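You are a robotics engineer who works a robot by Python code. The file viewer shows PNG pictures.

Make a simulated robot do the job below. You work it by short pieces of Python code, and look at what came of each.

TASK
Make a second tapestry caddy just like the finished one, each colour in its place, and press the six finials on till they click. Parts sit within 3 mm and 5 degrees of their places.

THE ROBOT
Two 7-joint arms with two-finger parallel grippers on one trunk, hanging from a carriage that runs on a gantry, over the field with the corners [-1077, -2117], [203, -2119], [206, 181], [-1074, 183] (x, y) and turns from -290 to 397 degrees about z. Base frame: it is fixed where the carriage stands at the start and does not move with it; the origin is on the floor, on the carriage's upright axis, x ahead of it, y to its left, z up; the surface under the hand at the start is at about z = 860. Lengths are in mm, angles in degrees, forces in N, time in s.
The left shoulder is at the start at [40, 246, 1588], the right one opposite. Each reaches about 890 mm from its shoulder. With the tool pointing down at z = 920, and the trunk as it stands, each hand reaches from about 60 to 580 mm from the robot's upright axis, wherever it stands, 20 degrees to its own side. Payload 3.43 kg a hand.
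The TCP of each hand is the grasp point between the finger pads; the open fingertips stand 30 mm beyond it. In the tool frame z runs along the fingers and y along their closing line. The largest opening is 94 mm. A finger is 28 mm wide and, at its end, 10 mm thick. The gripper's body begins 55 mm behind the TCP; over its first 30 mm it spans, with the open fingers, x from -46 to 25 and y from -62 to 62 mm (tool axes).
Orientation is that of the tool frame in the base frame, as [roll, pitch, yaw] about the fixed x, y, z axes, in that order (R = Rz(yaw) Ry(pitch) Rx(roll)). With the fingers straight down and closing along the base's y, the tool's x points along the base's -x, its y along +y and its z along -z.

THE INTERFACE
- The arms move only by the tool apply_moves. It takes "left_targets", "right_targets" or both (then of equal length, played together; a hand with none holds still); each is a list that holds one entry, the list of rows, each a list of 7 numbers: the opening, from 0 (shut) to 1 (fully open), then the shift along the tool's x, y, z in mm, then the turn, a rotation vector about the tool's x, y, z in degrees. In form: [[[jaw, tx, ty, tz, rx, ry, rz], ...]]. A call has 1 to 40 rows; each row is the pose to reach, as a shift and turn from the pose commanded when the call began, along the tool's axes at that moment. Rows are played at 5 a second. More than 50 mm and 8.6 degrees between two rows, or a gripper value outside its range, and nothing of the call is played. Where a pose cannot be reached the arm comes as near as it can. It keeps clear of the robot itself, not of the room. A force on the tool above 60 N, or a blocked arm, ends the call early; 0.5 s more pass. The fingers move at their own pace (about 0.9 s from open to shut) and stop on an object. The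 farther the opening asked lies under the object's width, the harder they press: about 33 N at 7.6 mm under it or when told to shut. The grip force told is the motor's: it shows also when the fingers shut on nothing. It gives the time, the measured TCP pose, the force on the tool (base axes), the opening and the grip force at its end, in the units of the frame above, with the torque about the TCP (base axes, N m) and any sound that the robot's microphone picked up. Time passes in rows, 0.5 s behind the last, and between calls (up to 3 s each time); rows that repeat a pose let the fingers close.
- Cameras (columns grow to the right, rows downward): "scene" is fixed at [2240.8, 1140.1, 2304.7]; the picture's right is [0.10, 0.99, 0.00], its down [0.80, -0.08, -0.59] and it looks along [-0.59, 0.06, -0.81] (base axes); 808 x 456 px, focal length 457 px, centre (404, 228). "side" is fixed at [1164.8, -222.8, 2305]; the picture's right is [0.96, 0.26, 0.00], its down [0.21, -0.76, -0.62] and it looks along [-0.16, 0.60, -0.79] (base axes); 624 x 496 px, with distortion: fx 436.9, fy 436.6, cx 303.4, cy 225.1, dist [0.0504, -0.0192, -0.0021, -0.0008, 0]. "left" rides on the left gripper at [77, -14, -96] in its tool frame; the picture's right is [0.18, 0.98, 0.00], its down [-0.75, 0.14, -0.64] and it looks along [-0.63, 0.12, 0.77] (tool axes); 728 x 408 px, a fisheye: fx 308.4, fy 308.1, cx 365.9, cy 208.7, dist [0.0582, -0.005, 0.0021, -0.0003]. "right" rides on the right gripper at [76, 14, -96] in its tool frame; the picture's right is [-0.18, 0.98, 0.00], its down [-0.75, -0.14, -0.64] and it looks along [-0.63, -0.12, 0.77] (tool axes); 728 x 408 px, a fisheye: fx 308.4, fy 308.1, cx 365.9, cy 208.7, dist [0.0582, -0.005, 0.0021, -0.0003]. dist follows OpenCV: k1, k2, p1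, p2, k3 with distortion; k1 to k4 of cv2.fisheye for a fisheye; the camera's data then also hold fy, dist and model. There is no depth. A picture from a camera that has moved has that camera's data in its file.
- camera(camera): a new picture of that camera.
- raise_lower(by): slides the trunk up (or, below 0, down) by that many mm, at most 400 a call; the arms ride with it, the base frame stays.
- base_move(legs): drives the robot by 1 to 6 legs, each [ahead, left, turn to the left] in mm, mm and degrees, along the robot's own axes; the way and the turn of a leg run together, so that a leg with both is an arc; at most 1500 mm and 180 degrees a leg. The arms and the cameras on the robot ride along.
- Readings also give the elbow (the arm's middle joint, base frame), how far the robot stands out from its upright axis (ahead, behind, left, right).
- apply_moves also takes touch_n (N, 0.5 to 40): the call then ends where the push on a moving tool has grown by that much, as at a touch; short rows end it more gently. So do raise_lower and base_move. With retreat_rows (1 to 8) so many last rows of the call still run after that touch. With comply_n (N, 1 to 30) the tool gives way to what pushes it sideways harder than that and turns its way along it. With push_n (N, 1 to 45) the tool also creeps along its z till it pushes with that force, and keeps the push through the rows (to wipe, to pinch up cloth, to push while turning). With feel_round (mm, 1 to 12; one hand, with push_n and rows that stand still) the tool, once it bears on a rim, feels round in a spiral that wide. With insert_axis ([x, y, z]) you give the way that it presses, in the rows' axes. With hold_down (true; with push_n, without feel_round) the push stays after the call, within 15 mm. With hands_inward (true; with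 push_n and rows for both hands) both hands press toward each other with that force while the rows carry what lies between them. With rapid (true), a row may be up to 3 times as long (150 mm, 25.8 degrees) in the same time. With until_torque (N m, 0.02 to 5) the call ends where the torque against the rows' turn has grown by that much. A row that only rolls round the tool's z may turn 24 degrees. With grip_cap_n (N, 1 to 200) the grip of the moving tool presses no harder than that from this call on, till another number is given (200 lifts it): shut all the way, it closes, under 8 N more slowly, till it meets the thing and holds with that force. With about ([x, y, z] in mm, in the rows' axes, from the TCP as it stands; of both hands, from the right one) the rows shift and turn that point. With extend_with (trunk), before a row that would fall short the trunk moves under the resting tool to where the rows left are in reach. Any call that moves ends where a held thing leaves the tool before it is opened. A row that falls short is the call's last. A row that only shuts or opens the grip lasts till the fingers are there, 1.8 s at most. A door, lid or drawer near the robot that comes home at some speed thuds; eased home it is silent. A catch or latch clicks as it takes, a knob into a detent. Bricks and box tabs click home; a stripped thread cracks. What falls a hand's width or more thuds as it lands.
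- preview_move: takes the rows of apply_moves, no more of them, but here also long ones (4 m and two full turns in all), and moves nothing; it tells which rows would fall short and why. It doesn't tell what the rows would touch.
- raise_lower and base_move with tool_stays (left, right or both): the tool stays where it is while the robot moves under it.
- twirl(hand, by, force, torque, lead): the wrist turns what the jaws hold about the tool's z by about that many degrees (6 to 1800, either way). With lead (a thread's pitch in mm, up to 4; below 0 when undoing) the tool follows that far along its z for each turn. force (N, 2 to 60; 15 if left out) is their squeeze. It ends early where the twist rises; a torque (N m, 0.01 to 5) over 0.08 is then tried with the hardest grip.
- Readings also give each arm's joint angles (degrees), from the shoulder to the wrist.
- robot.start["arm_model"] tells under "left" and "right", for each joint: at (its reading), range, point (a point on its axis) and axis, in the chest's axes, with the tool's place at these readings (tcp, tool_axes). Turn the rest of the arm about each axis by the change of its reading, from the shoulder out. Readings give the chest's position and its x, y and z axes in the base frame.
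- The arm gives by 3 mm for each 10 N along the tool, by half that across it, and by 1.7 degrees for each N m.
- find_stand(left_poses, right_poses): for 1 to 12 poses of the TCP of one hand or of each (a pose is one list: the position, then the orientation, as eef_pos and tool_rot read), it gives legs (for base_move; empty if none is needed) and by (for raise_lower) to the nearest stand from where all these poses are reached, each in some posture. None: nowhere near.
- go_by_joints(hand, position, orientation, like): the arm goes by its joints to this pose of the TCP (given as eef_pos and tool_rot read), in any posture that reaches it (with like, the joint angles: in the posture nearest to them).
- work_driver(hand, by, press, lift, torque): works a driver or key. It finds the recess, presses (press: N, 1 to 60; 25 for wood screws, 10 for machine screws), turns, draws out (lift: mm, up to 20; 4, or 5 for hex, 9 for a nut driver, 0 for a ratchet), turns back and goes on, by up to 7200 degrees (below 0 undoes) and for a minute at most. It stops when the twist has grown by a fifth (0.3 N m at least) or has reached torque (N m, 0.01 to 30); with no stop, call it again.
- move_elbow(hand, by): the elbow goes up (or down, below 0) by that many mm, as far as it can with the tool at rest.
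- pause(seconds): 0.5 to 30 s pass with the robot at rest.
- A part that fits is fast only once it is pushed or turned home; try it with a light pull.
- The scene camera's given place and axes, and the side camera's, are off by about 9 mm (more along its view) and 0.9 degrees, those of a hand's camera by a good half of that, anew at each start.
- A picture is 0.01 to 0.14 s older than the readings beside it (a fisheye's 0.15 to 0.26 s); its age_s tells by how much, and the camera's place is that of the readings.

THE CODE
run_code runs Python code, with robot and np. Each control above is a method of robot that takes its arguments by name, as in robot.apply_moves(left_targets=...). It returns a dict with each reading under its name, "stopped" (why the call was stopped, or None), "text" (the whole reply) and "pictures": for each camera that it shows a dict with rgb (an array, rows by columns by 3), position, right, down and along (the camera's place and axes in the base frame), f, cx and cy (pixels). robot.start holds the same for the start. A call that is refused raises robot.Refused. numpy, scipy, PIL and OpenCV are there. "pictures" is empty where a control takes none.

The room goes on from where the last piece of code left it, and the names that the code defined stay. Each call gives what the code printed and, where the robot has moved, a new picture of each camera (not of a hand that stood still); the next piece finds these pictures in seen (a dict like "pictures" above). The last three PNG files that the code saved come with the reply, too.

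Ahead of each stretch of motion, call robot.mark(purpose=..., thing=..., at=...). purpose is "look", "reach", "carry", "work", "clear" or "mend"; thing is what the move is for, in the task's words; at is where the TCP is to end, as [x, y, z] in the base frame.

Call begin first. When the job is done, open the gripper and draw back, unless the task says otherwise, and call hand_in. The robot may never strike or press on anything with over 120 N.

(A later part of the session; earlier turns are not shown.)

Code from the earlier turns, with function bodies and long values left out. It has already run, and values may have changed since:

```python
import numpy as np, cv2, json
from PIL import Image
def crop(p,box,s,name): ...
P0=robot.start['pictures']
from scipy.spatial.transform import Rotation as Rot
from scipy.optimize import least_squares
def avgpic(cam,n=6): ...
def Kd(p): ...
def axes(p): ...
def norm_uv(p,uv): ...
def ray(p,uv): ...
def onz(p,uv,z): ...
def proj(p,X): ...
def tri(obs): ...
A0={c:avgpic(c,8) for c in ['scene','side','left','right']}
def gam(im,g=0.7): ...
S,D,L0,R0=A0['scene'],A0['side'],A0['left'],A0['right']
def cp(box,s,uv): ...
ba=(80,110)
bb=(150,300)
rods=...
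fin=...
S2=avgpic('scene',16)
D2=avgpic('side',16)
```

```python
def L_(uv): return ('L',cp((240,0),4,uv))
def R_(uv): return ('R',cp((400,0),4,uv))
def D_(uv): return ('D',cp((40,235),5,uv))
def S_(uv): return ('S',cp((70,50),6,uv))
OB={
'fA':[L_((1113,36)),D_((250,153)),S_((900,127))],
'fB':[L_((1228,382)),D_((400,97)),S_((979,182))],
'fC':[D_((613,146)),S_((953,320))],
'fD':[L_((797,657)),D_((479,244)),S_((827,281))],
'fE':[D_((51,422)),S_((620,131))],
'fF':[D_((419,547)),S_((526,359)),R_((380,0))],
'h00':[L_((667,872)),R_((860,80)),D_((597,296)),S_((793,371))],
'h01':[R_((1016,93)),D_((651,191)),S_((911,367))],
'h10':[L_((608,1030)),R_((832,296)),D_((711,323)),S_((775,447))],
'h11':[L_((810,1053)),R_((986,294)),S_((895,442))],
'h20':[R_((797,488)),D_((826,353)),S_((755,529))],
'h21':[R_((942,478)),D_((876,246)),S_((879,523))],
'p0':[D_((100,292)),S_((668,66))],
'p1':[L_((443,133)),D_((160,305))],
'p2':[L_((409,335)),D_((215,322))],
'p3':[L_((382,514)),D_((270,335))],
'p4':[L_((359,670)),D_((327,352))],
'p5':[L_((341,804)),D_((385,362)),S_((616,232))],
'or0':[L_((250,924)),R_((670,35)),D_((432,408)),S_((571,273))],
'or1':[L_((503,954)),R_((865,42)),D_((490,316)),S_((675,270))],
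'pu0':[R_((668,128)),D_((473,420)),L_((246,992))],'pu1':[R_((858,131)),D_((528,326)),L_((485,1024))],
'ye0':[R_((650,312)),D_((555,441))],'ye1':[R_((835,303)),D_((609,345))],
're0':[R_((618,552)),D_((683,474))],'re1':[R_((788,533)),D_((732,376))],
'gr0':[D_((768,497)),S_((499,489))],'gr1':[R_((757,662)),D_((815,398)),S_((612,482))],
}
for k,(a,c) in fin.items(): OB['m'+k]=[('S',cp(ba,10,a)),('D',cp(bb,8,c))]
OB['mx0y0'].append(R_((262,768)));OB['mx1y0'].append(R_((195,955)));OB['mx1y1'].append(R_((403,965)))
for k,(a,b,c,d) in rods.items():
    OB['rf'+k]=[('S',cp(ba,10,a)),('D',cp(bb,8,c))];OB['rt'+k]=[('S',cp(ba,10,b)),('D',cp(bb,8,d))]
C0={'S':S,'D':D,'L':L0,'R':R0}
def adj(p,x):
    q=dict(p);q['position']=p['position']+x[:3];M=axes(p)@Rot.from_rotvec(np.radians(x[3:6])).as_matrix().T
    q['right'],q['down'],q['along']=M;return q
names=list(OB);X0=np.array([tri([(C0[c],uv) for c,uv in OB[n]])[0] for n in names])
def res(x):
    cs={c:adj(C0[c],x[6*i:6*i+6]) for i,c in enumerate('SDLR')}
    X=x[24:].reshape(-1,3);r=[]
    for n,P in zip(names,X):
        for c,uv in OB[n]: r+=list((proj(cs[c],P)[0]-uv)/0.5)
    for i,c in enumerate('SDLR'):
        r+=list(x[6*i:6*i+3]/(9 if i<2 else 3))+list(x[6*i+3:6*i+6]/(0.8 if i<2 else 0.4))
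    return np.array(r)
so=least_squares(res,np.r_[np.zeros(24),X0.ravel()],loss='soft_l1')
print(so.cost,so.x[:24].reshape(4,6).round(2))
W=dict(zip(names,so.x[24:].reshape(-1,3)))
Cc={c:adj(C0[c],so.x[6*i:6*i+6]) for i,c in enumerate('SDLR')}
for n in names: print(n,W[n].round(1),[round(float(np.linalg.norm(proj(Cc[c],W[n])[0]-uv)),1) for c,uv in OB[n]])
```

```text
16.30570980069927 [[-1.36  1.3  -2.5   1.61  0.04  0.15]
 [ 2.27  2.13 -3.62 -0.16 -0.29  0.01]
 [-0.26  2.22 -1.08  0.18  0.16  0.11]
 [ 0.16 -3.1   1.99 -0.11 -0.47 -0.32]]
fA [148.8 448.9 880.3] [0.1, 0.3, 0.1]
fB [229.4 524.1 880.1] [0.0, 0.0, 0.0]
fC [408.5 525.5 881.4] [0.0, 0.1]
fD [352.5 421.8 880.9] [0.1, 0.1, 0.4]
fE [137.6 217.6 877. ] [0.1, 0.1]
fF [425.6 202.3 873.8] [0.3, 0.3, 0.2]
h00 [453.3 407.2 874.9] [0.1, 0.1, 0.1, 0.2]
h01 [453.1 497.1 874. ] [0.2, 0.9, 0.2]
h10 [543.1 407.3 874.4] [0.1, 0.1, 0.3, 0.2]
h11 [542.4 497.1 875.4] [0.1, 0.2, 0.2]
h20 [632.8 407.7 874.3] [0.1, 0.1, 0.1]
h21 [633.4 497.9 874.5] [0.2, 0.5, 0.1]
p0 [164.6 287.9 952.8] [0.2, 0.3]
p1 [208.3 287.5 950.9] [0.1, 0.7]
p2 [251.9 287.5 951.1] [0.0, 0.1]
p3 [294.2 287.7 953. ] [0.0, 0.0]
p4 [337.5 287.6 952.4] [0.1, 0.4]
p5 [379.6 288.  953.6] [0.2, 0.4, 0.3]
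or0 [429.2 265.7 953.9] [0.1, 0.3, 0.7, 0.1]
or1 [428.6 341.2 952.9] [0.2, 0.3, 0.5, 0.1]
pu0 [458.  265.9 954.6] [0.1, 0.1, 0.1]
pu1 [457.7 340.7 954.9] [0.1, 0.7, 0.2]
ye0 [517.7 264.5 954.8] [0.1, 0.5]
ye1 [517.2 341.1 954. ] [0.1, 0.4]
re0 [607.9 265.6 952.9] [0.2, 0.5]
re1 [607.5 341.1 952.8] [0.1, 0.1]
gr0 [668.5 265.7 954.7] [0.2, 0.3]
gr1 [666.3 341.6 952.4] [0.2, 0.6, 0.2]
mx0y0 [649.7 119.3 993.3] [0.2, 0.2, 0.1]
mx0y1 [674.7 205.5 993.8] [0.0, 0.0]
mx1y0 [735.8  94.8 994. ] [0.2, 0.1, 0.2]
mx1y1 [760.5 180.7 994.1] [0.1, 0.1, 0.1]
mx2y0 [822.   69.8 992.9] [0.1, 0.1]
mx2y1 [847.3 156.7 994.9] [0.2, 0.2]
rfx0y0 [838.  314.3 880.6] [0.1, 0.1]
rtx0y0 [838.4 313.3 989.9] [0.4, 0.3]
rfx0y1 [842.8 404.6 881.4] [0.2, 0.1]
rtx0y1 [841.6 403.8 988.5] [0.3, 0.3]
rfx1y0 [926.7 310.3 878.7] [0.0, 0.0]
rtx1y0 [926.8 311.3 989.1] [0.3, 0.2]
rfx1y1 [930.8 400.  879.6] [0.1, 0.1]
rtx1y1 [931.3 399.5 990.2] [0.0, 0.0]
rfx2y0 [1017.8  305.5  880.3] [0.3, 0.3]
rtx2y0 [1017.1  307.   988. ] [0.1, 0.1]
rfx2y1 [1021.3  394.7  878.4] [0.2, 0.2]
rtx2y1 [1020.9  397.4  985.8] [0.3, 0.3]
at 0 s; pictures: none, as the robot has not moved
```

```python
AM=robot.start['arm_model']
def fk(hand,q,allp=False):
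    m=AM[hand];Rm=np.eye(3);t=np.zeros(3);pts=[]
    for i in range(7):
        a=np.array(m['axis'][i]);a/=np.linalg.norm(a);p=np.array(m['point'][i])
        pts.append(Rm@p+t)
        Ri=Rot.from_rotvec(a*np.radians(q[i]-m['at'][i])).as_matrix()
        t=t+Rm@(p-Ri@p);Rm=Rm@Ri
    P=Rm@np.array(m['tcp'])+t;T=Rm@np.array(m['tool_axes']).T
    return (P,T,np.array(pts)) if allp else (P,T)
def Rz(a): return Rot.from_euler('z',a,degrees=True).as_matrix()
def down(yaw): return Rot.from_euler('xyz',[180,0,yaw],degrees=True).as_matrix()
def ik(hand,P,T,q0,w=0.02):
    rg=np.array(AM[hand]['range']);mid=rg.mean(1);hw=(rg[:,1]-rg[:,0])/2
    def f(q):
        p,t=fk(hand,q)
        return np.r_[p-P,np.degrees(Rot.from_matrix(t@T.T).as_rotvec())*5,w*10*((q-mid)/hw)**3]
    s=least_squares(f,np.clip(q0,rg[:,0]+.1,rg[:,1]-.1),bounds=(rg[:,0],rg[:,1]),max_nfev=60)
    return s.x,np.linalg.norm(s.fun[:6])
def tochest(st,P,T):
    x,y,h,z=st;Rh=Rz(h);return Rh.T@(np.array(P,float)-[x,y,z]),Rh.T@T
keyp=[('p0',(165,288,955),180),('p0h',(165,288,1090),180),('p5',(380,288,955),180),('r00',(838,314,970),177),('r21',(1021,396,970),177),('r21h',(1021,396,1100),177),('r20h',(1017,306,1100),177),
('or',(429,303,960),270),('gr',(668,303,960),270),('pan_pu',(1019,351,1070),267),('fA',(149,449,895),270),('fB',(229,524,895),180),('fE',(138,218,890),270),('fF',(426,202,890),270),('frame',(543,452,920),270)]
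for st in [(200,120,90,1400),(200,60,90,1350),(200,150,75,1350)]:
    print(st)
    q=np.array([20,30,-20,90,0,-90,0.])
    for n,P,yw in keyp:
        q,e=ik('right',*tochest(st,P,down(yw)),q)
        el=Rz(st[2])@fk('right',q,True)[2][3]+[st[0],st[1],st[3]]
        print('  ',n,round(e,1),q.round(0),el.round(0))
print(robot.find_stand(right_poses=[list(P)+[180,0,yw if yw<=180 else yw-360] for n,P,yw in keyp[:12]])['text'])
```

```text
(200, 120, 90, 1400)
   p0 0.0 [   9.   15.  -83.  120.   34. -110.  141.] [ 501.  218. 1069.]
   p0h 59.8 [  -5.   11.  -65.  137.    0. -115.  156.] [ 485.  143. 1062.]
   p5 0.0 [-27.  38. -45. 141.  39. -97. 107.] [ 638.   54. 1140.]
   r00 0.0 [  -5.   11.   57.  102.   31. -111.    7.] [ 539.  147. 1073.]
   r21 0.0 [ 19.  42.  63.  46. -18. -91.  41.] [ 693.  251. 1184.]
   r21h 0.0 [  26.   43.   65.   61.  -23. -111.   43.] [ 698.  271. 1200.]
   r20h 0.0 [  12.   40.   71.   73.    2. -115.   16.] [ 687.  220. 1167.]
   or 0.0 [-43.  16. -14. 142.  19. -97.   2.] [ 535.  -40. 1139.]
   gr 0.0 [ -26.   -1.   34.  127.   42. -110.  -73.] [ 457.   37. 1083.]
   pan_pu 0.0 [  16.   40.   66.   66.   -1. -109.  -68.] [ 685.  240. 1172.]
   fA 0.0 [  8.  -1. -57.  92.  38. -99.  19.] [ 413.  221. 1067.]
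   fB 0.0 [  8.  -0. -41.  91.  34. -99.  97.] [ 423.  231. 1068.]
   fE 0.0 [ -2.  13. -80. 111.   2. -98.  78.] [ 494.  153. 1063.]
   fF 0.0 [-31.  57. -37. 135. -43. -68. 104.] [ 718.   76. 1214.]
   frame 0.0 [ 40.  66. -72. 112. -69. -27. 127.] [ 745.  273. 1283.]
(200, 60, 90, 1350)
   p0 7.0 [  -3.    5.  -56.  122.    0. -115.  146.] [ 449.   98. 1010.]
   p0h 93.1 [  -4.    6.  -56.  136.    0. -115.  146.] [ 454.   95. 1010.]
   p5 0.0 [ -21.   28.  -33.  142.   28. -112.  105.] [ 589.   16. 1053.]
   r00 5.8 [   6.   11.   61.  103.    0. -115.   32.] [ 539.  151. 1027.]
   r21 0.0 [ 29.  45.  53.  42. -14. -94.  42.] [ 704.  225. 1166.]
   r21h 0.0 [  39.   48.   56.   51.  -31. -112.   55.] [ 715.  244. 1199.]
   r20h 14.5 [  21.   45.   61.   68.   -0. -115.   23.] [ 705.  193. 1150.]
   or 0.0 [ -28.   15.  -13.  142.   19. -113.    2.] [ 529.  -26. 1045.]
   gr 8.6 [  -8.   -9.   47.  129.    0. -115.  -48.] [ 415.   72. 1012.]
   pan_pu 0.0 [  25.   44.   56.   62.   -1. -112.  -63.] [ 701.  212. 1155.]
   fA 0.0 [  13.   -5.  -48.   92.   23. -105.   25.] [ 392.  193. 1027.]
   fB 0.0 [  17.   -3.  -37.   87.   32. -105.   95.] [ 407.  223. 1035.]
   fE 0.0 [  -1.   10.  -72.  116.    7. -106.   66.] [ 474.  103. 1011.]
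   fF 0.0 [-39.  36. -36. 141.  57. -90.  -8.] [ 630.  -61. 1113.]
   frame 0.0 [  -3.   10.    4.  113.   27. -112.  -28.] [ 505.  111. 1015.]
(200, 150, 75, 1350)
   p0 6.8 [  -2.    8.  -75.  124.    0. -115.  150.] [ 461.  117. 1010.]
   p0h 92.7 [  -2.    9.  -75.  139.    0. -115.  150.] [ 469.  113. 1011.]
   p5 0.0 [  34.   42. -108.  144.   76. -112.  104.] [ 682.  213. 1119.]
   r00 8.5 [   7.    8.   49.  106.    0. -115.   29.] [ 532.  165. 1023.]
   r21 0.0 [ 36.  36.  43.  46. -27. -96.  51.] [ 704.  235. 1154.]
   r21h 0.0 [  43.   37.   40.   60.  -14. -114.   39.] [ 710.  255. 1175.]
   r20h 21.4 [  30.   38.   47.   70.   -0. -115.   21.] [ 704.  206. 1141.]
   or 1.1 [  30.   49.  -98.  144.   84. -114.   -3.] [ 705.  180. 1134.]
   gr 6.9 [ -13.   -9.   35.  131.    0. -115.  -51.] [ 402.   87. 1015.]
   pan_pu 0.0 [  33.   36.   43.   66.   -1. -114.  -65.] [ 700.  225. 1144.]
   fA 0.0 [   8.   -6.  -63.   96.   16. -106.   33.] [ 401.  200. 1021.]
   fB 0.0 [  13.   -5.  -53.   92.   29. -106.  100.] [ 420.  230. 1028.]
   fE 0.0 [  -2.   11.  -86.  117.   -6. -106.   76.] [ 475.  106. 1011.]
   fF 0.0 [-33.  47. -53. 142.  55. -85.  -4.] [ 640.  -52. 1131.]
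   frame 0.0 [  -4.   13.  -13.  117.   31. -112.  -30.] [ 515.  112. 1017.]
legs: None
by: None
at 0 s; pictures: scene, side
```

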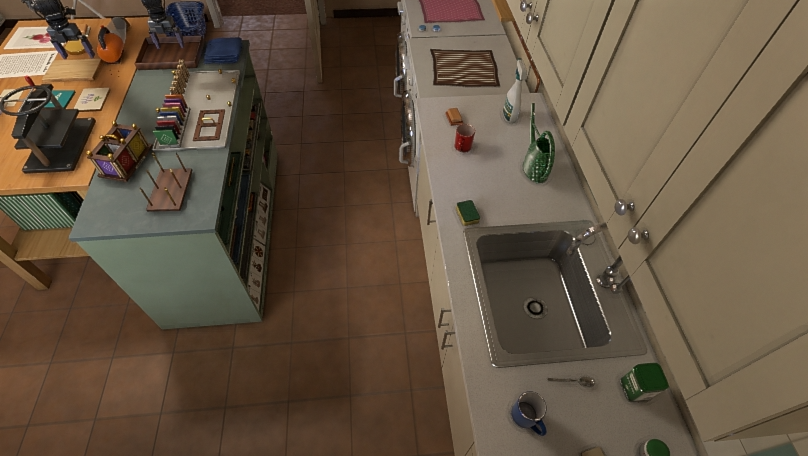

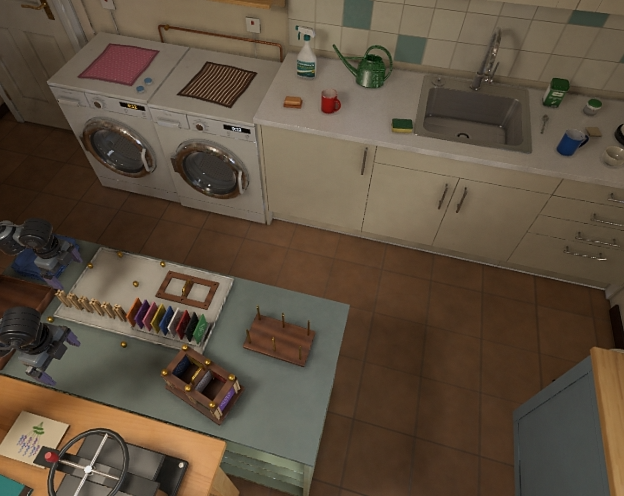

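```python
import time
rgR=np.array(AM['right']['range'])
def ik2(P,T,q0,hand='right'):
    rg=np.array(AM[hand]['range']);mid=rg.mean(1);hw=(rg[:,1]-rg[:,0])/2
    def f(q):
        p,t=fk(hand,q)
        return np.r_[p-P,np.degrees(Rot.from_matrix(t@T.T).as_rotvec())*5,0.5*((q-mid)/hw)**5]
    s=least_squares(f,np.clip(q0,rg[:,0]+.1,rg[:,1]-.1),bounds=(rg[:,0],rg[:,1]),max_nfev=25)
    return s.x,np.linalg.norm(s.fun[:6])
kp=[('p0',(165,288,955),180,[9,15,-83,120,34,-110,141]),('p0h',(165,288,1020),180,[9,15,-83,120,34,-110,141]),('p5h',(380,288,1060),180,[-27,38,-45,141,39,-97,107]),('orh',(429,303,1070),270,[-43,16,-14,142,19,-97,2]),('mid',(520,303,1070),270,[-43,16,0,142,19,-97,-20]),('grh',(668,303,1070),270,[-26,10,34,127,42,-110,-73]),('r00h',(838,314,1090),177,[-5,11,57,102,31,-111,7]),('r21',(1021,396,960),177,[19,42,63,46,-18,-91,41]),('r21h',(1021,396,1090),177,[26,43,65,61,-23,-111,43]),('fE',(138,218,890),270,[-2,13,-80,111,2,-98,78]),('fF',(426,202,890),270,[-31,57,-37,135,-43,-68,104])]
t0=time.time()
for st in [(200,170,90,1480),(200,170,90,1450),(200,130,95,1450),(200,100,100,1440),(200,60,110,1420),(200,170,75,1450)]:
    out=[]
    for n,P,yw,q0 in kp:
        q,e=ik2(*tochest(st,P,down(yw)),np.array(q0,float))
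        el=Rz(st[2])@fk('right',q,True)[2][3]+[st[0],st[1],st[3]]
        mg=np.minimum(q-rgR[:,0],rgR[:,1]-q)
        out.append(f"{n}:e{e:.0f} m{mg.min():.0f}(j{mg.argmin()+1}) j4={q[3]:.0f} z{el[2]:.0f}")
    print(st,round(time.time()-t0));print('   '+' | '.join(out))
```

```text
(200, 170, 90, 1480) 1
   p0:e0 m18(j6) j4=109 z1146 | p0h:e0 m8(j6) j4=120 z1151 | p5h:e17 m0(j4) j4=144 z1255 | orh:e29 m0(j5) j4=144 z1256 | mid:e19 m0(j4) j4=144 z1256 | grh:e0 m2(j6) j4=134 z1174 | r00h:e6 m0(j6) j4=110 z1146 | r21:e0 m31(j4) j4=33 z1259 | r21h:e0 m15(j6) j4=50 z1268 | fE:e0 m30(j6) j4=98 z1143 | fF:e0 m23(j4) j4=121 z1287
(200, 170, 90, 1450) 1
   p0:e0 m13(j6) j4=114 z1120 | p0h:e0 m3(j6) j4=124 z1123 | p5h:e43 m0(j5) j4=144 z1227 | orh:e55 m0(j5) j4=144 z1228 | mid:e43 m0(j4) j4=144 z1229 | grh:e7 m0(j6) j4=139 z1126 | r00h:e26 m0(j6) j4=113 z1116 | r21:e0 m31(j6) j4=42 z1220 | r21h:e0 m10(j6) j4=62 z1221 | fE:e0 m25(j6) j4=104 z1114 | fF:e0 m17(j4) j4=127 z1272
(200, 130, 95, 1450) 2
   p0:e0 m13(j6) j4=114 z1119 | p0h:e0 m3(j6) j4=124 z1122 | p5h:e37 m0(j5) j4=144 z1228 | orh:e46 m0(j4) j4=144 z1229 | mid:e33 m0(j4) j4=144 z1231 | grh:e9 m0(j6) j4=137 z1122 | r00h:e24 m0(j6) j4=111 z1118 | r21:e0 m34(j6) j4=36 z1234 | r21h:e0 m11(j6) j4=59 z1229 | fE:e0 m26(j6) j4=104 z1114 | fF:e0 m17(j4) j4=127 z1272
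(200, 100, 100, 1440) 3
   p0:e0 m12(j6) j4=117 z1110 | p0h:e0 m2(j6) j4=126 z1111 | p5h:e42 m0(j4) j4=144 z1219 | orh:e49 m0(j4) j4=144 z1221 | mid:e34 m0(j4) j4=144 z1224 | grh:e17 m0(j6) j4=137 z1110 | r00h:e30 m0(j6) j4=110 z1110 | r21:e0 m31(j4) j4=33 z1237 | r21h:e0 m12(j6) j4=57 z1228 | fE:e0 m24(j6) j4=107 z1105 | fF:e0 m16(j4) j4=128 z1271
(200, 60, 110, 1420) 3
   p0:e0 m10(j6) j4=122 z1096 | p0h:e0 m0(j6) j4=131 z1087 | p5h:e61 m0(j5) j4=144 z1203 | orh:e63 m0(j5) j4=144 z1204 | mid:e45 m0(j6) j4=144 z1205 | grh:e31 m0(j6) j4=137 z1087 | r00h:e39 m0(j6) j4=108 z1096 | r21:e0 m25(j4) j4=27 z1241 | r21h:e0 m12(j6) j4=53 z1229 | fE:e0 m22(j6) j4=112 z1089 | fF:e0 m12(j4) j4=132 z1282
(200, 170, 75, 1450) 4
   p0:e0 m13(j6) j4=111 z1115 | p0h:e0 m3(j6) j4=121 z1115 | p5h:e13 m0(j4) j4=144 z1232 | orh:e20 m0(j4) j4=144 z1234 | mid:e11 m0(j4) j4=144 z1235 | grh:e12 m0(j6) j4=134 z1118 | r00h:e23 m0(j6) j4=109 z1121 | r21:e0 m27(j4) j4=29 z1255 | r21h:e0 m14(j6) j4=52 z1247 | fE:e0 m25(j6) j4=102 z1112 | fF:e0 m19(j4) j4=125 z1240
at 0 s; pictures: none, as the robot has not moved
```

```python
crop(gam(S2['rgb']),(0,0,280,130),5,'a.png')
crop(gam(D2['rgb']),(0,200,240,496),4,'b.png')
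print('wheel',tri([(Cc['S'],np.array([25,100.])),(Cc['D'],np.array([88,467.]))]))
for uv in [(170,5),(205,3),(205,33),(137,65),(197,65),(205,58),(240,60)]:
    print(uv,onz(Cc['S'],uv,860).round(0),onz(Cc['S'],uv,1000).round(0))
for n,P,yw,q0 in kp:
    o=[]
    for cz in (1470,1500,1530,1560,1588):
        q,e=ik2(*tochest((202,180,90,cz),P,down(yw)),np.array(q0,float))
        mg=np.minimum(q-rgR[:,0],rgR[:,1]-q)
        o.append(f"{cz}: e{e:.0f} m{mg.min():.0f}(j{mg.argmin()+1})")
    print(n,o)
```

```text
wheel (array([ 628.02421971, -164.87947131, 1107.56597591]), [0.8792020664230918, 1.448837805426359])
(170, 5) [[-549.   64.  860.]] [[-278.  168. 1000.]]
(205, 3) [[-563.  263.  860.]] [[-291.  348. 1000.]]
(205, 33) [[-237.  313.  860.]] [[   4.  393. 1000.]]
(137, 65) [[ 46.  15. 860.]] [[ 259.  125. 1000.]]
(197, 65) [[ 63. 318. 860.]] [[ 274.  398. 1000.]]
(205, 58) [[  3. 349. 860.]] [[ 220.  426. 1000.]]
(240, 60) [[ 31. 532. 860.]] [[ 246.  592. 1000.]]
p0 ['1470: e0 m17(j6)', '1500: e0 m22(j6)', '1530: e0 m29(j6)', '1560: e0 m34(j2)', '1588: e0 m33(j2)']
p0h ['1470: e0 m7(j6)', '1500: e0 m11(j6)', '1530: e0 m16(j6)', '1560: e0 m21(j6)', '1588: e0 m27(j6)']
p5h ['1470: e28 m0(j4)', '1500: e3 m0(j4)', '1530: e0 m4(j4)', '1560: e0 m10(j4)', '1588: e0 m15(j4)']
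orh ['1470: e42 m0(j5)', '1500: e15 m0(j4)', '1530: e0 m2(j4)', '1560: e0 m8(j4)', '1588: e0 m12(j4)']
mid ['1470: e31 m0(j4)', '1500: e5 m0(j5)', '1530: e0 m4(j4)', '1560: e0 m10(j4)', '1588: e0 m0(j2)']
grh ['1470: e0 m0(j6)', '1500: e0 m5(j6)', '1530: e0 m9(j6)', '1560: e0 m14(j6)', '1588: e0 m11(j2)']
r00h ['1470: e13 m0(j6)', '1500: e0 m1(j6)', '1530: e0 m6(j6)', '1560: e0 m10(j6)', '1588: e0 m14(j6)']
r21 ['1470: e0 m34(j6)', '1500: e0 m26(j4)', '1530: e6 m8(j4)', '1560: e21 m8(j4)', '1588: e35 m8(j4)']
r21h ['1470: e0 m12(j6)', '1500: e0 m19(j6)', '1530: e0 m27(j6)', '1560: e0 m34(j4)', '1588: e0 m29(j4)']
fE ['1470: e0 m29(j6)', '1500: e0 m33(j6)', '1530: e0 m34(j2)', '1560: e0 m32(j2)', '1588: e0 m30(j2)']
fF ['1470: e0 m21(j4)', '1500: e0 m27(j4)', '1530: e0 m34(j4)', '1560: e0 m39(j1)', '1588: e0 m39(j1)']
at 0 s; pictures: a.png, b.png
```

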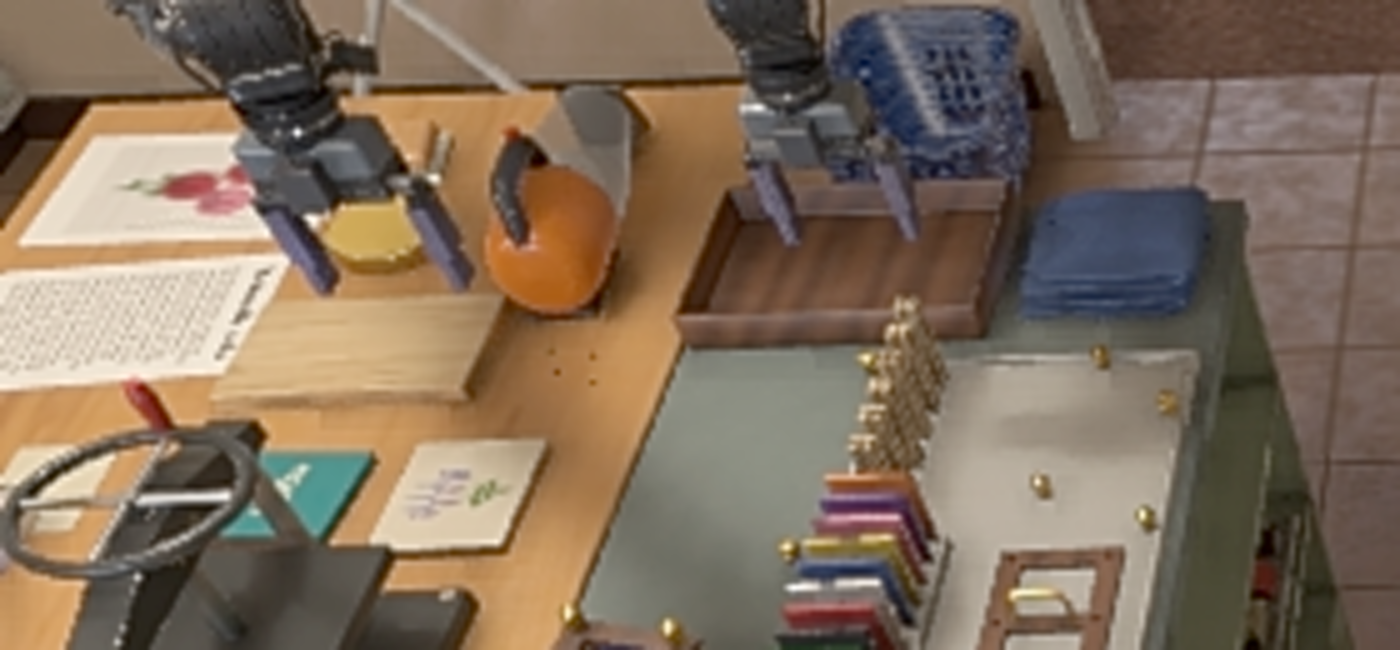

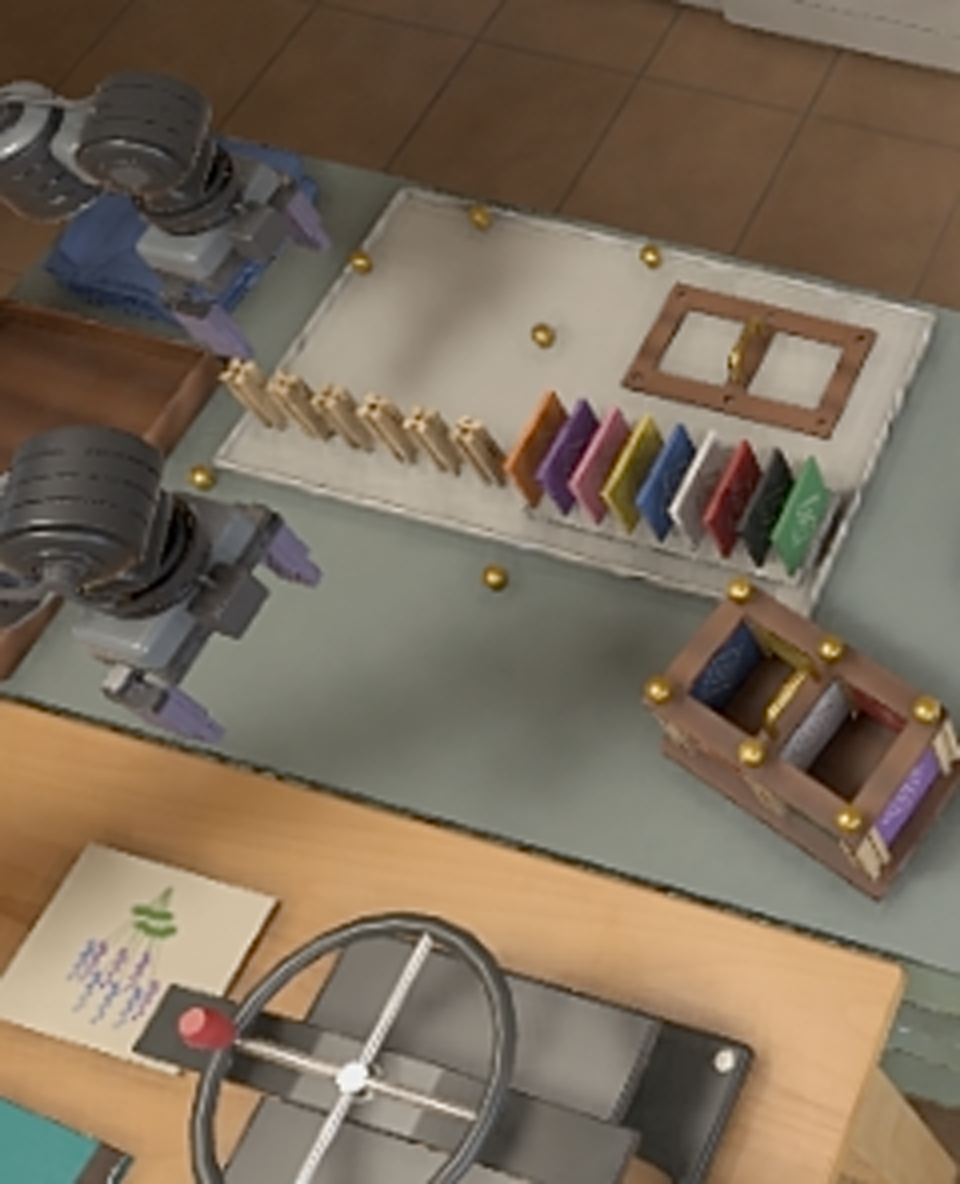

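```python
th=np.pi/2;V=np.array([[np.sin(th),-(1-np.cos(th))],[1-np.cos(th),np.sin(th)]])/th
a,l=np.linalg.solve(V,[202,178]);print(a,l)
robot.mark(purpose="reach",thing="posts of the caddy",at=[178,641,1215])
r=robot.base_move(legs=[[float(a),float(l),90]])
print(r['text']);LAST=r
```

```text
298.45130209103036 -18.849555921538744
t: 5.0
left_eef_pos: [-103.1, 424.1, 1114.6]
left_tool_rot: [180.0, 0.0, -89.9]
left_force: [0.6, 0.2, -0.2]
left_ft_torque: [-0.02, -0.04, -0.02]
left_grip_width: 94.0
left_grip_force: 0.0
left_joint angles: [-30.7, -2.2, 7.8, 129.2, 14.0, -98.7, -21.6]
left_elbow: [-38.9, 71.3, 1282.0]
right_eef_pos: [176.0, 639.0, 1215.4]
right_tool_rot: [-179.9, 0.0, -90.0]
right_force: [-0.6, -0.1, 0.6]
right_ft_torque: [0.0, -0.02, 0.02]
right_grip_width: 94.2
right_grip_force: 0.0
right_joint angles: [23.0, -7.5, -39.6, 90.5, 22.1, -114.7, 19.1]
right_elbow: [379.3, 370.1, 1286.5]
trunk travel left (down, up): [-742.0, 39.0]
robot x, y, heading: [200.8, 176.3, 90.1]
stands out: [512.0, 174.0, 366.0, 311.0]
chest position: [200.5, 176.6, 1589.1]
chest axes: [[0.0005, 1.0, 0.0], [-1.0, 0.0005, -0.0001], [-0.0001, 0.0, 1.0]]
cut short: leg 1
at 5 s; pictures: scene, right, left, side
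```

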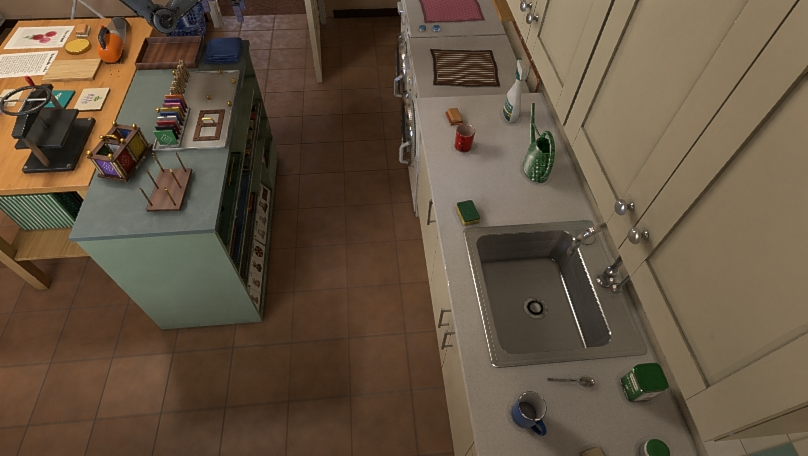

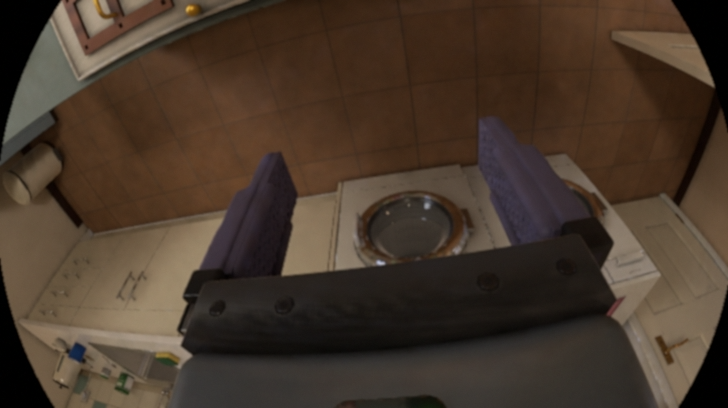

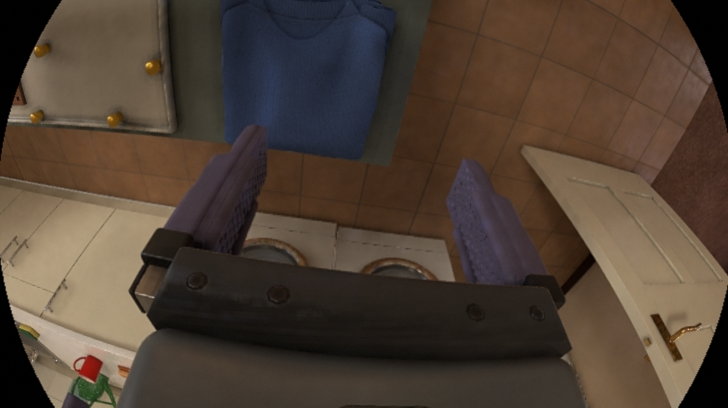

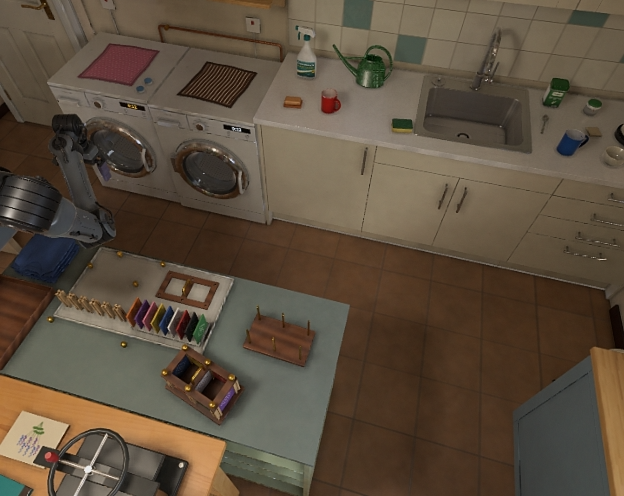

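```python
from scipy.interpolate import PchipInterpolator
def pose(r=None,h='right'):
    r=r or LAST
    return np.array(r[h+'_eef_pos'],float),Rot.from_euler('xyz',r[h+'_tool_rot'],degrees=True).as_matrix()
def row(P0_,T0_,P,T,jaw):
    return [float(np.clip(jaw/94.,0,1))]+[float(v) for v in T0_.T@(np.array(P,float)-P0_)]+[float(v) for v in np.degrees(Rot.from_matrix(T0_.T@T).as_rotvec())]
def yaw_of(T): return np.degrees(np.arctan2(T[1,0],T[0,0]))
def prev(wps,h='right'):
    P,T=pose(h=h)
    r=robot.preview_move(**{h+'_targets':[[row(P,T,w[:3],down(w[3]),50) for w in wps]]})
    return r['text']
print(prev([(380,288,1060,0),(380,288,955,0),(380,288,1000,0),(380,330,1040,-20),(600,360,1080,-60),(838,314,1100,-93),(838,314,965,-93),(838,314,1100,-93),(1021,396,1100,-93),(1021,396,965,-93)]))
print(prev([(300,400,1100,-30),(165,288,1020,0),(165,288,955,0),(165,288,1000,0),(380,400,1040,-40),(931,400,1100,-93),(931,400,965,-93)]))
print(prev([(429,303,1070,-90),(429,303,960,-90),(429,303,1070,-90),(520,303,1070,-90),(668,303,1070,-90),(668,303,960,-90)]))
```

```text
right hand would fall short: row 1, 2, 3, 4, 5, 6, 7, 8, 9, 10 (row 1: the arm would meet the robot's body; short by 412.0 mm and 86.0 degrees; the last pose is in reach with the trunk moved by -200.0 mm; with extend_with the robot looks for a place from which the rows are in reach)
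right hand would fall short: row 1, 2, 3, 4, 5, 6, 7 (row 1: the arm would meet the robot's body; short by 268.0 mm and 54.0 degrees; another posture of the arm reaches the last pose; with extend_with the robot looks for a place from which the rows are in reach)
right hand would fall short: row 4 (row 4: the arm would meet the robot's body; short by 57.0 mm and 0.0 degrees; another posture of the arm reaches the last pose; with extend_with the robot looks for a place from which the rows are in reach)
at 5 s; pictures: scene, side
```

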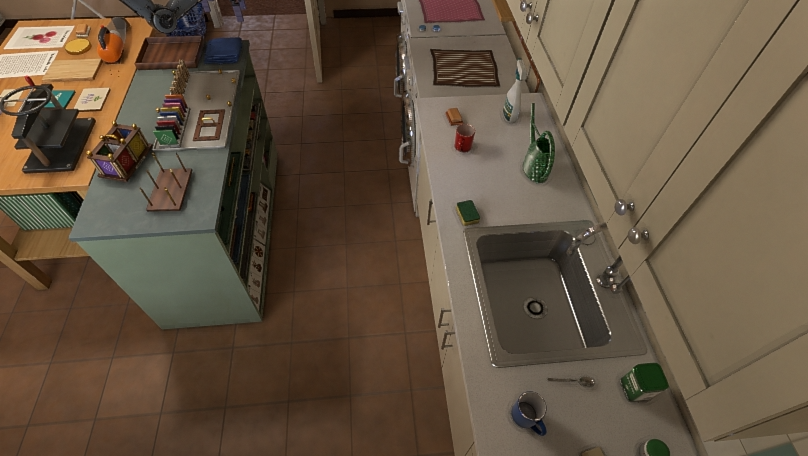

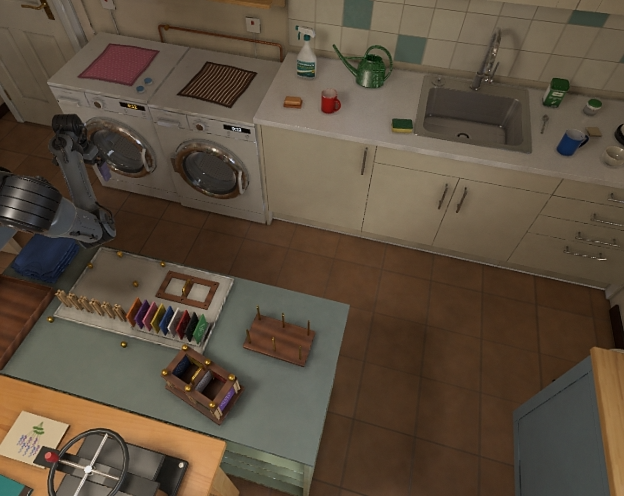

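```python
def pv(name,wps):
    print(name,'->',prev(wps)[:330])
pv('a',[(380,288,1040,-90),(380,288,1040,-45),(380,288,1040,0),(380,288,955,0)])
pv('b',[(380,288,1040,180),(380,288,955,180),(380,288,1000,180)])
pv('c',[(165,288,1040,180),(165,288,955,180),(165,288,1000,180)])
pv('d',[(165,288,1040,-90),(165,288,1040,-45),(165,288,1040,0),(165,288,955,0)])
pv('e',[(380,288,1040,180),(380,288,955,180),(380,288,1000,180),(400,360,1050,180),(500,380,1070,180),(600,380,1080,180),(700,360,1090,180),(838,314,1100,177),(838,314,965,177),(838,314,1100,177),(1021,396,1100,177),(1021,396,965,177)])
pv('f',[(380,288,1040,180),(380,288,955,180),(380,288,1000,180),(400,360,1050,190),(500,380,1070,210),(600,380,1080,230),(700,360,1090,250),(838,314,1100,267),(838,314,965,267),(838,314,1100,267),(1021,396,1100,267),(1021,396,965,267)])
```

```text
a -> every row is in reach
b -> every row is in reach
c -> every row is in reach
d -> every row is in reach
e -> right hand would fall short: row 12 (row 12: the arm is stretched; short by 72.0 mm and 0.0 degrees; the last pose is in reach with the trunk moved by -200.0 mm; with extend_with the robot looks for a place from which the rows are in reach)
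f -> right hand would fall short: row 6, 12 (row 6: the arm would meet the robot's body; short by 77.0 mm and 15.0 degrees; the last pose is in reach with the trunk moved by -200.0 mm; with extend_with the robot looks for a place from which the rows are in reach)
at 5 s; pictures: scene, side
```

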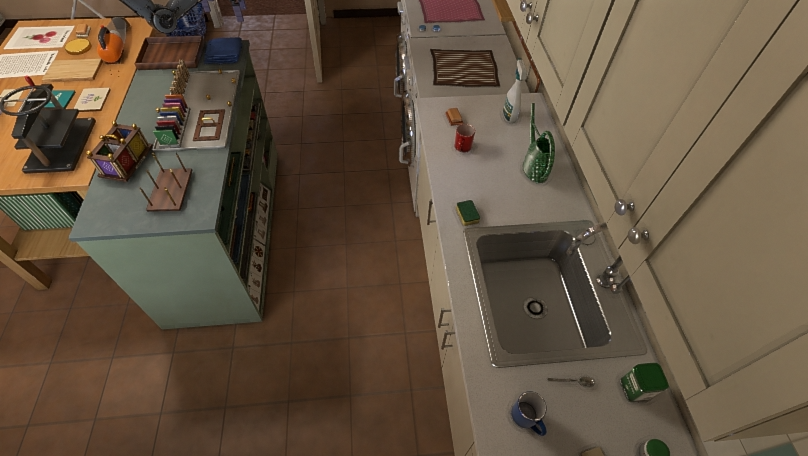

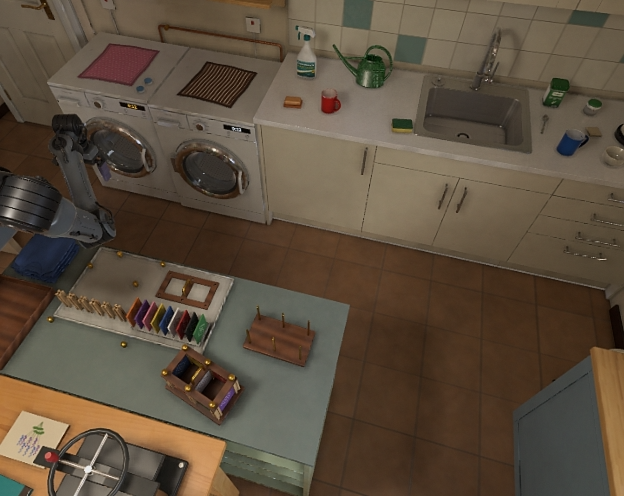

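```python
VIEWS={}
def keep(name,n=4):
    rs=[robot.camera(camera='right') for _ in range(n)]
    p=dict(rs[-1]['pictures']['right']);p['rgb']=np.clip(np.mean([q['pictures']['right']['rgb'].astype(float) for q in rs],0)+.5,0,255).astype(np.uint8)
    p['P'],p['T']=pose(rs[-1]) if 'right_eef_pos' in rs[-1] else pose()
    VIEWS[name]=p;return p
VIEWS['start']=dict(R0);VIEWS['start']['P'],VIEWS['start']['T']=pose(robot.start)
keep('drive')
CMD={'P':pose()[0],'yaw':-90.,'T':down(-90.),'jaw':94.}
def brief(r):
    ks=['t','right_eef_pos','right_tool_rot','right_force','right_ft_torque','right_grip_width','right_grip_force','right_joint angles','chest position']
    print('; '.join(f"{k.replace('right_','')}={np.round(r[k],2).tolist()}" for k in ks if k in r))
    std=('t:','left_','right_','trunk travel','robot x','stands out','chest')
    ex=[l for l in r['text'].split('\n') if not l.startswith(std)]
    if ex or r['stopped']: print('  >>',r['stopped'],ex)
def plan(wps,v=42.,w=7.5,rad=40.,acc=14.,vend=None):
    pts=[np.r_[CMD['P'],CMD['yaw']]]
    for q in wps:
        q=np.array(q,float);q[3]=pts[-1][3]+(q[3]-pts[-1][3]+180)%360-180;pts.append(q)
    sc=np.array([1,1,1,v/w]);pts=[p*sc for p in pts]
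    dense=[pts[0]]
    for i in range(1,len(pts)-1):
        a,b,c=pts[i-1],pts[i],pts[i+1];la,lc=np.linalg.norm(b-a),np.linalg.norm(c-b)
        rr=rad[i-1] if isinstance(rad,(list,tuple)) else rad
        p0=b+(a-b)/la*min(rr,la*(0.5 if i>1 else 0.9));p2=b+(c-b)/lc*min(rr,lc*(0.5 if i<len(pts)-2 else .9))
        for t in np.linspace(0,1,12): dense.append((1-t)**2*p0+2*t*(1-t)*b+t*t*p2)
    dense.append(pts[-1]);dense=np.array(dense)
    d=np.diff(dense,axis=0);seg=np.maximum(np.linalg.norm(d[:,:3],axis=1),abs(d[:,3]))+1e-9;s=np.r_[0,np.cumsum(seg)];Ltot=s[-1]
    for n in range(1,41):
        k=np.arange(n);st=np.minimum(v,np.minimum(acc*(k+1),acc*(n-k)))
        if st.sum()>=Ltot: break
    else: raise ValueError('too long')
    ss=np.cumsum(st)*Ltot/st.sum()
    return np.array([np.interp(ss,s,dense[:,j]) for j in range(4)]).T/sc
def rows_for(path,jaw=None,jaw_by=1.0,jaw_from=0.0):
    j0=CMD['jaw'];j1=j0 if jaw is None else jaw;n=len(path)
    return [row(CMD['P'],CMD['T'],q[:3],down(q[3]),j0+(j1-j0)*np.clip(((i+1)/n-jaw_from)/max(jaw_by-jaw_from,1e-6),0,1)) for i,q in enumerate(path)]
def play(rows,last,**kw):
    global LAST
    r=robot.apply_moves(right_targets=[rows],**kw);LAST=r
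    CMD['jaw']=rows[-1][0]*94
    CMD['P']=np.array(last[:3],float);CMD['yaw']=float(last[3]);CMD['T']=down(last[3])
    brief(r)
    if r['stopped'] or 'push_n' in kw or 'comply_n' in kw or np.linalg.norm(pose()[0]-CMD['P'])>6:
        print('  (command reset to the measured place; was off by',(pose()[0]-CMD['P']).round(1),')');CMD['P']=pose()[0]
    else: print('  meas-cmd',(pose()[0]-CMD['P']).round(1))
    return r
def move(wps,jaw=None,jaw_by=0.7,jaw_from=0.0,check=True,pl={},**kw):
    path=plan(wps,**pl);rows=rows_for(path,jaw,jaw_by,jaw_from)
    if check:
        t=robot.preview_move(right_targets=[rows])['text']
        if 'every row' not in t: raise RuntimeError(t)
    return play(rows,path[-1],**kw)
robot.mark(purpose="reach",thing="post of the caddy",at=[372,288,1030])
r=move([(372,288,1030,180)],jaw=50)
p=keep('h5');crop(gam(p['rgb'],.8),(150,0,600,300),3,'a.png')
```

```text
t=8.7; eef_pos=[372.9, 288.4, 1028.8]; tool_rot=[-180.0, -0.2, 179.9]; force=[-0.9, 0.2, 0.5]; ft_torque=[0.0, 0.0, -0.03]; grip_width=50.2; grip_force=0.1; joint angles=[-47.5, 9.2, -27.2, 122.7, 45.6, -70.6, 71.4]; chest position=[200.4, 176.7, 1589.1]
  >> None ["right joints allow a turn about the tool's z of: [40.0, -360.0]"]
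  meas-cmd [ 0.9  0.4 -1.2]
at 9 s; pictures: scene, right, side, a.png
```

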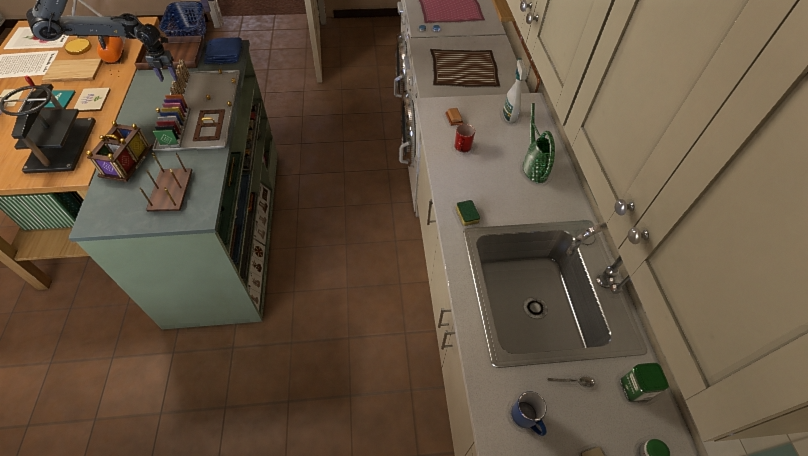

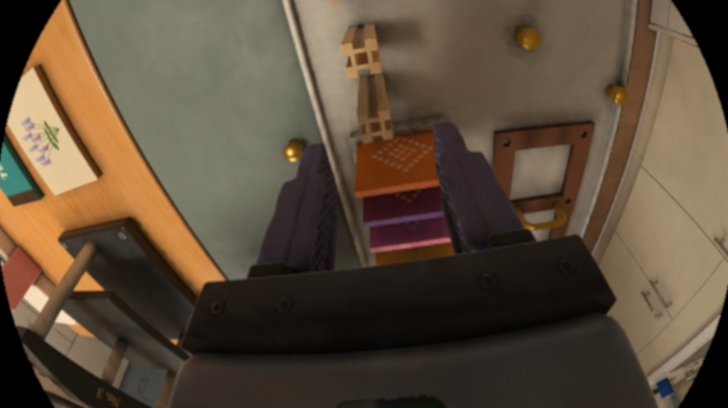

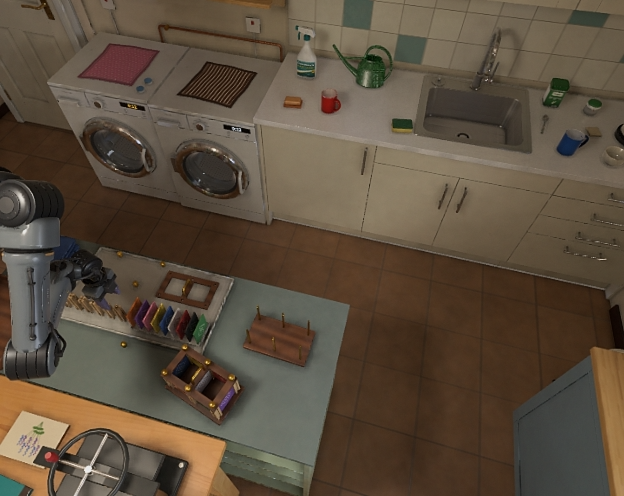

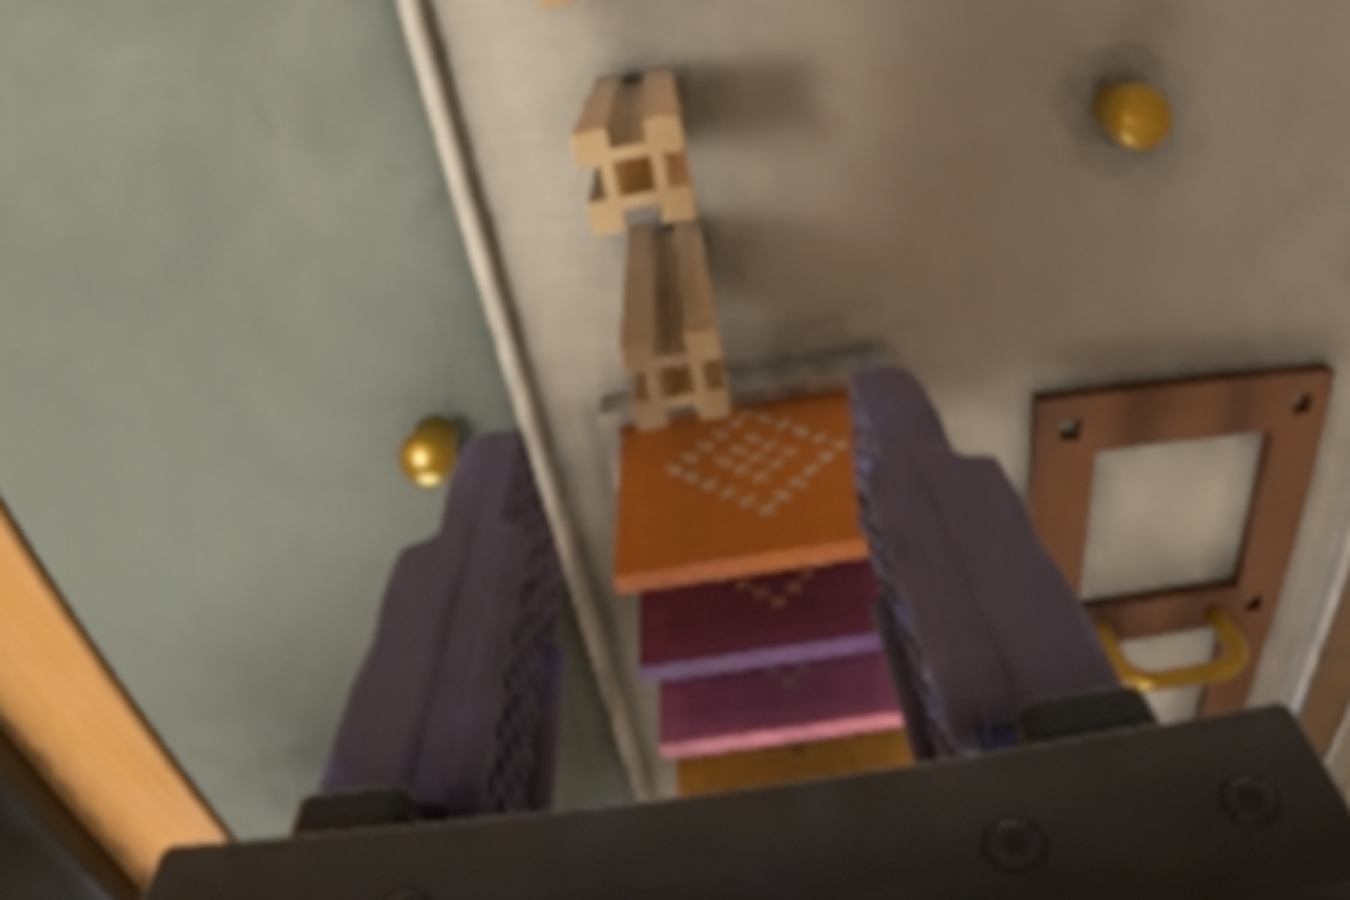

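```python
VIEWS['h5']=keep('h5',10)
L1=avgpic('left',6)
def sharp(im,a=1.2,s=1.3):
    f=im.astype(np.float32);return np.clip(f+a*(f-cv2.GaussianBlur(f,(0,0),s)),0,255).astype(np.uint8)
def show(p,box,s,name,pts=None,g=.75,segs=None,sh=True,ret=False):
    im=p['rgb'];im=sharp(im) if sh else im
    x0,y0,x1,y1=box
    c=cv2.resize(gam(im,g)[y0:y1,x0:x1],None,fx=s,fy=s,interpolation=cv2.INTER_CUBIC).copy()
    f=lambda uv:(int(round(((uv[0]-x0+.5)*s-.5)*8)),int(round(((uv[1]-y0+.5)*s-.5)*8)))
    if pts is not None:
        for uv in np.array(pts).reshape(-1,2): cv2.circle(c,f(uv),16,(0,255,255),-1,cv2.LINE_AA,3)
    for sg in (segs or []):
        for a,b in zip(sg[:-1],sg[1:]): cv2.line(c,f(a),f(b),(0,255,255),1,cv2.LINE_AA,3)
    if ret: return c
    Image.fromarray(c).save(name)
show(VIEWS['h5'],(325,10,425,160),8,'a.png')
show(VIEWS['drive'],(50,0,220,80),8,'b.png')
show(L1,(0,30,180,140),7,'c.png')
```

```text
at 9 s; pictures: a.png, b.png, c.png
```

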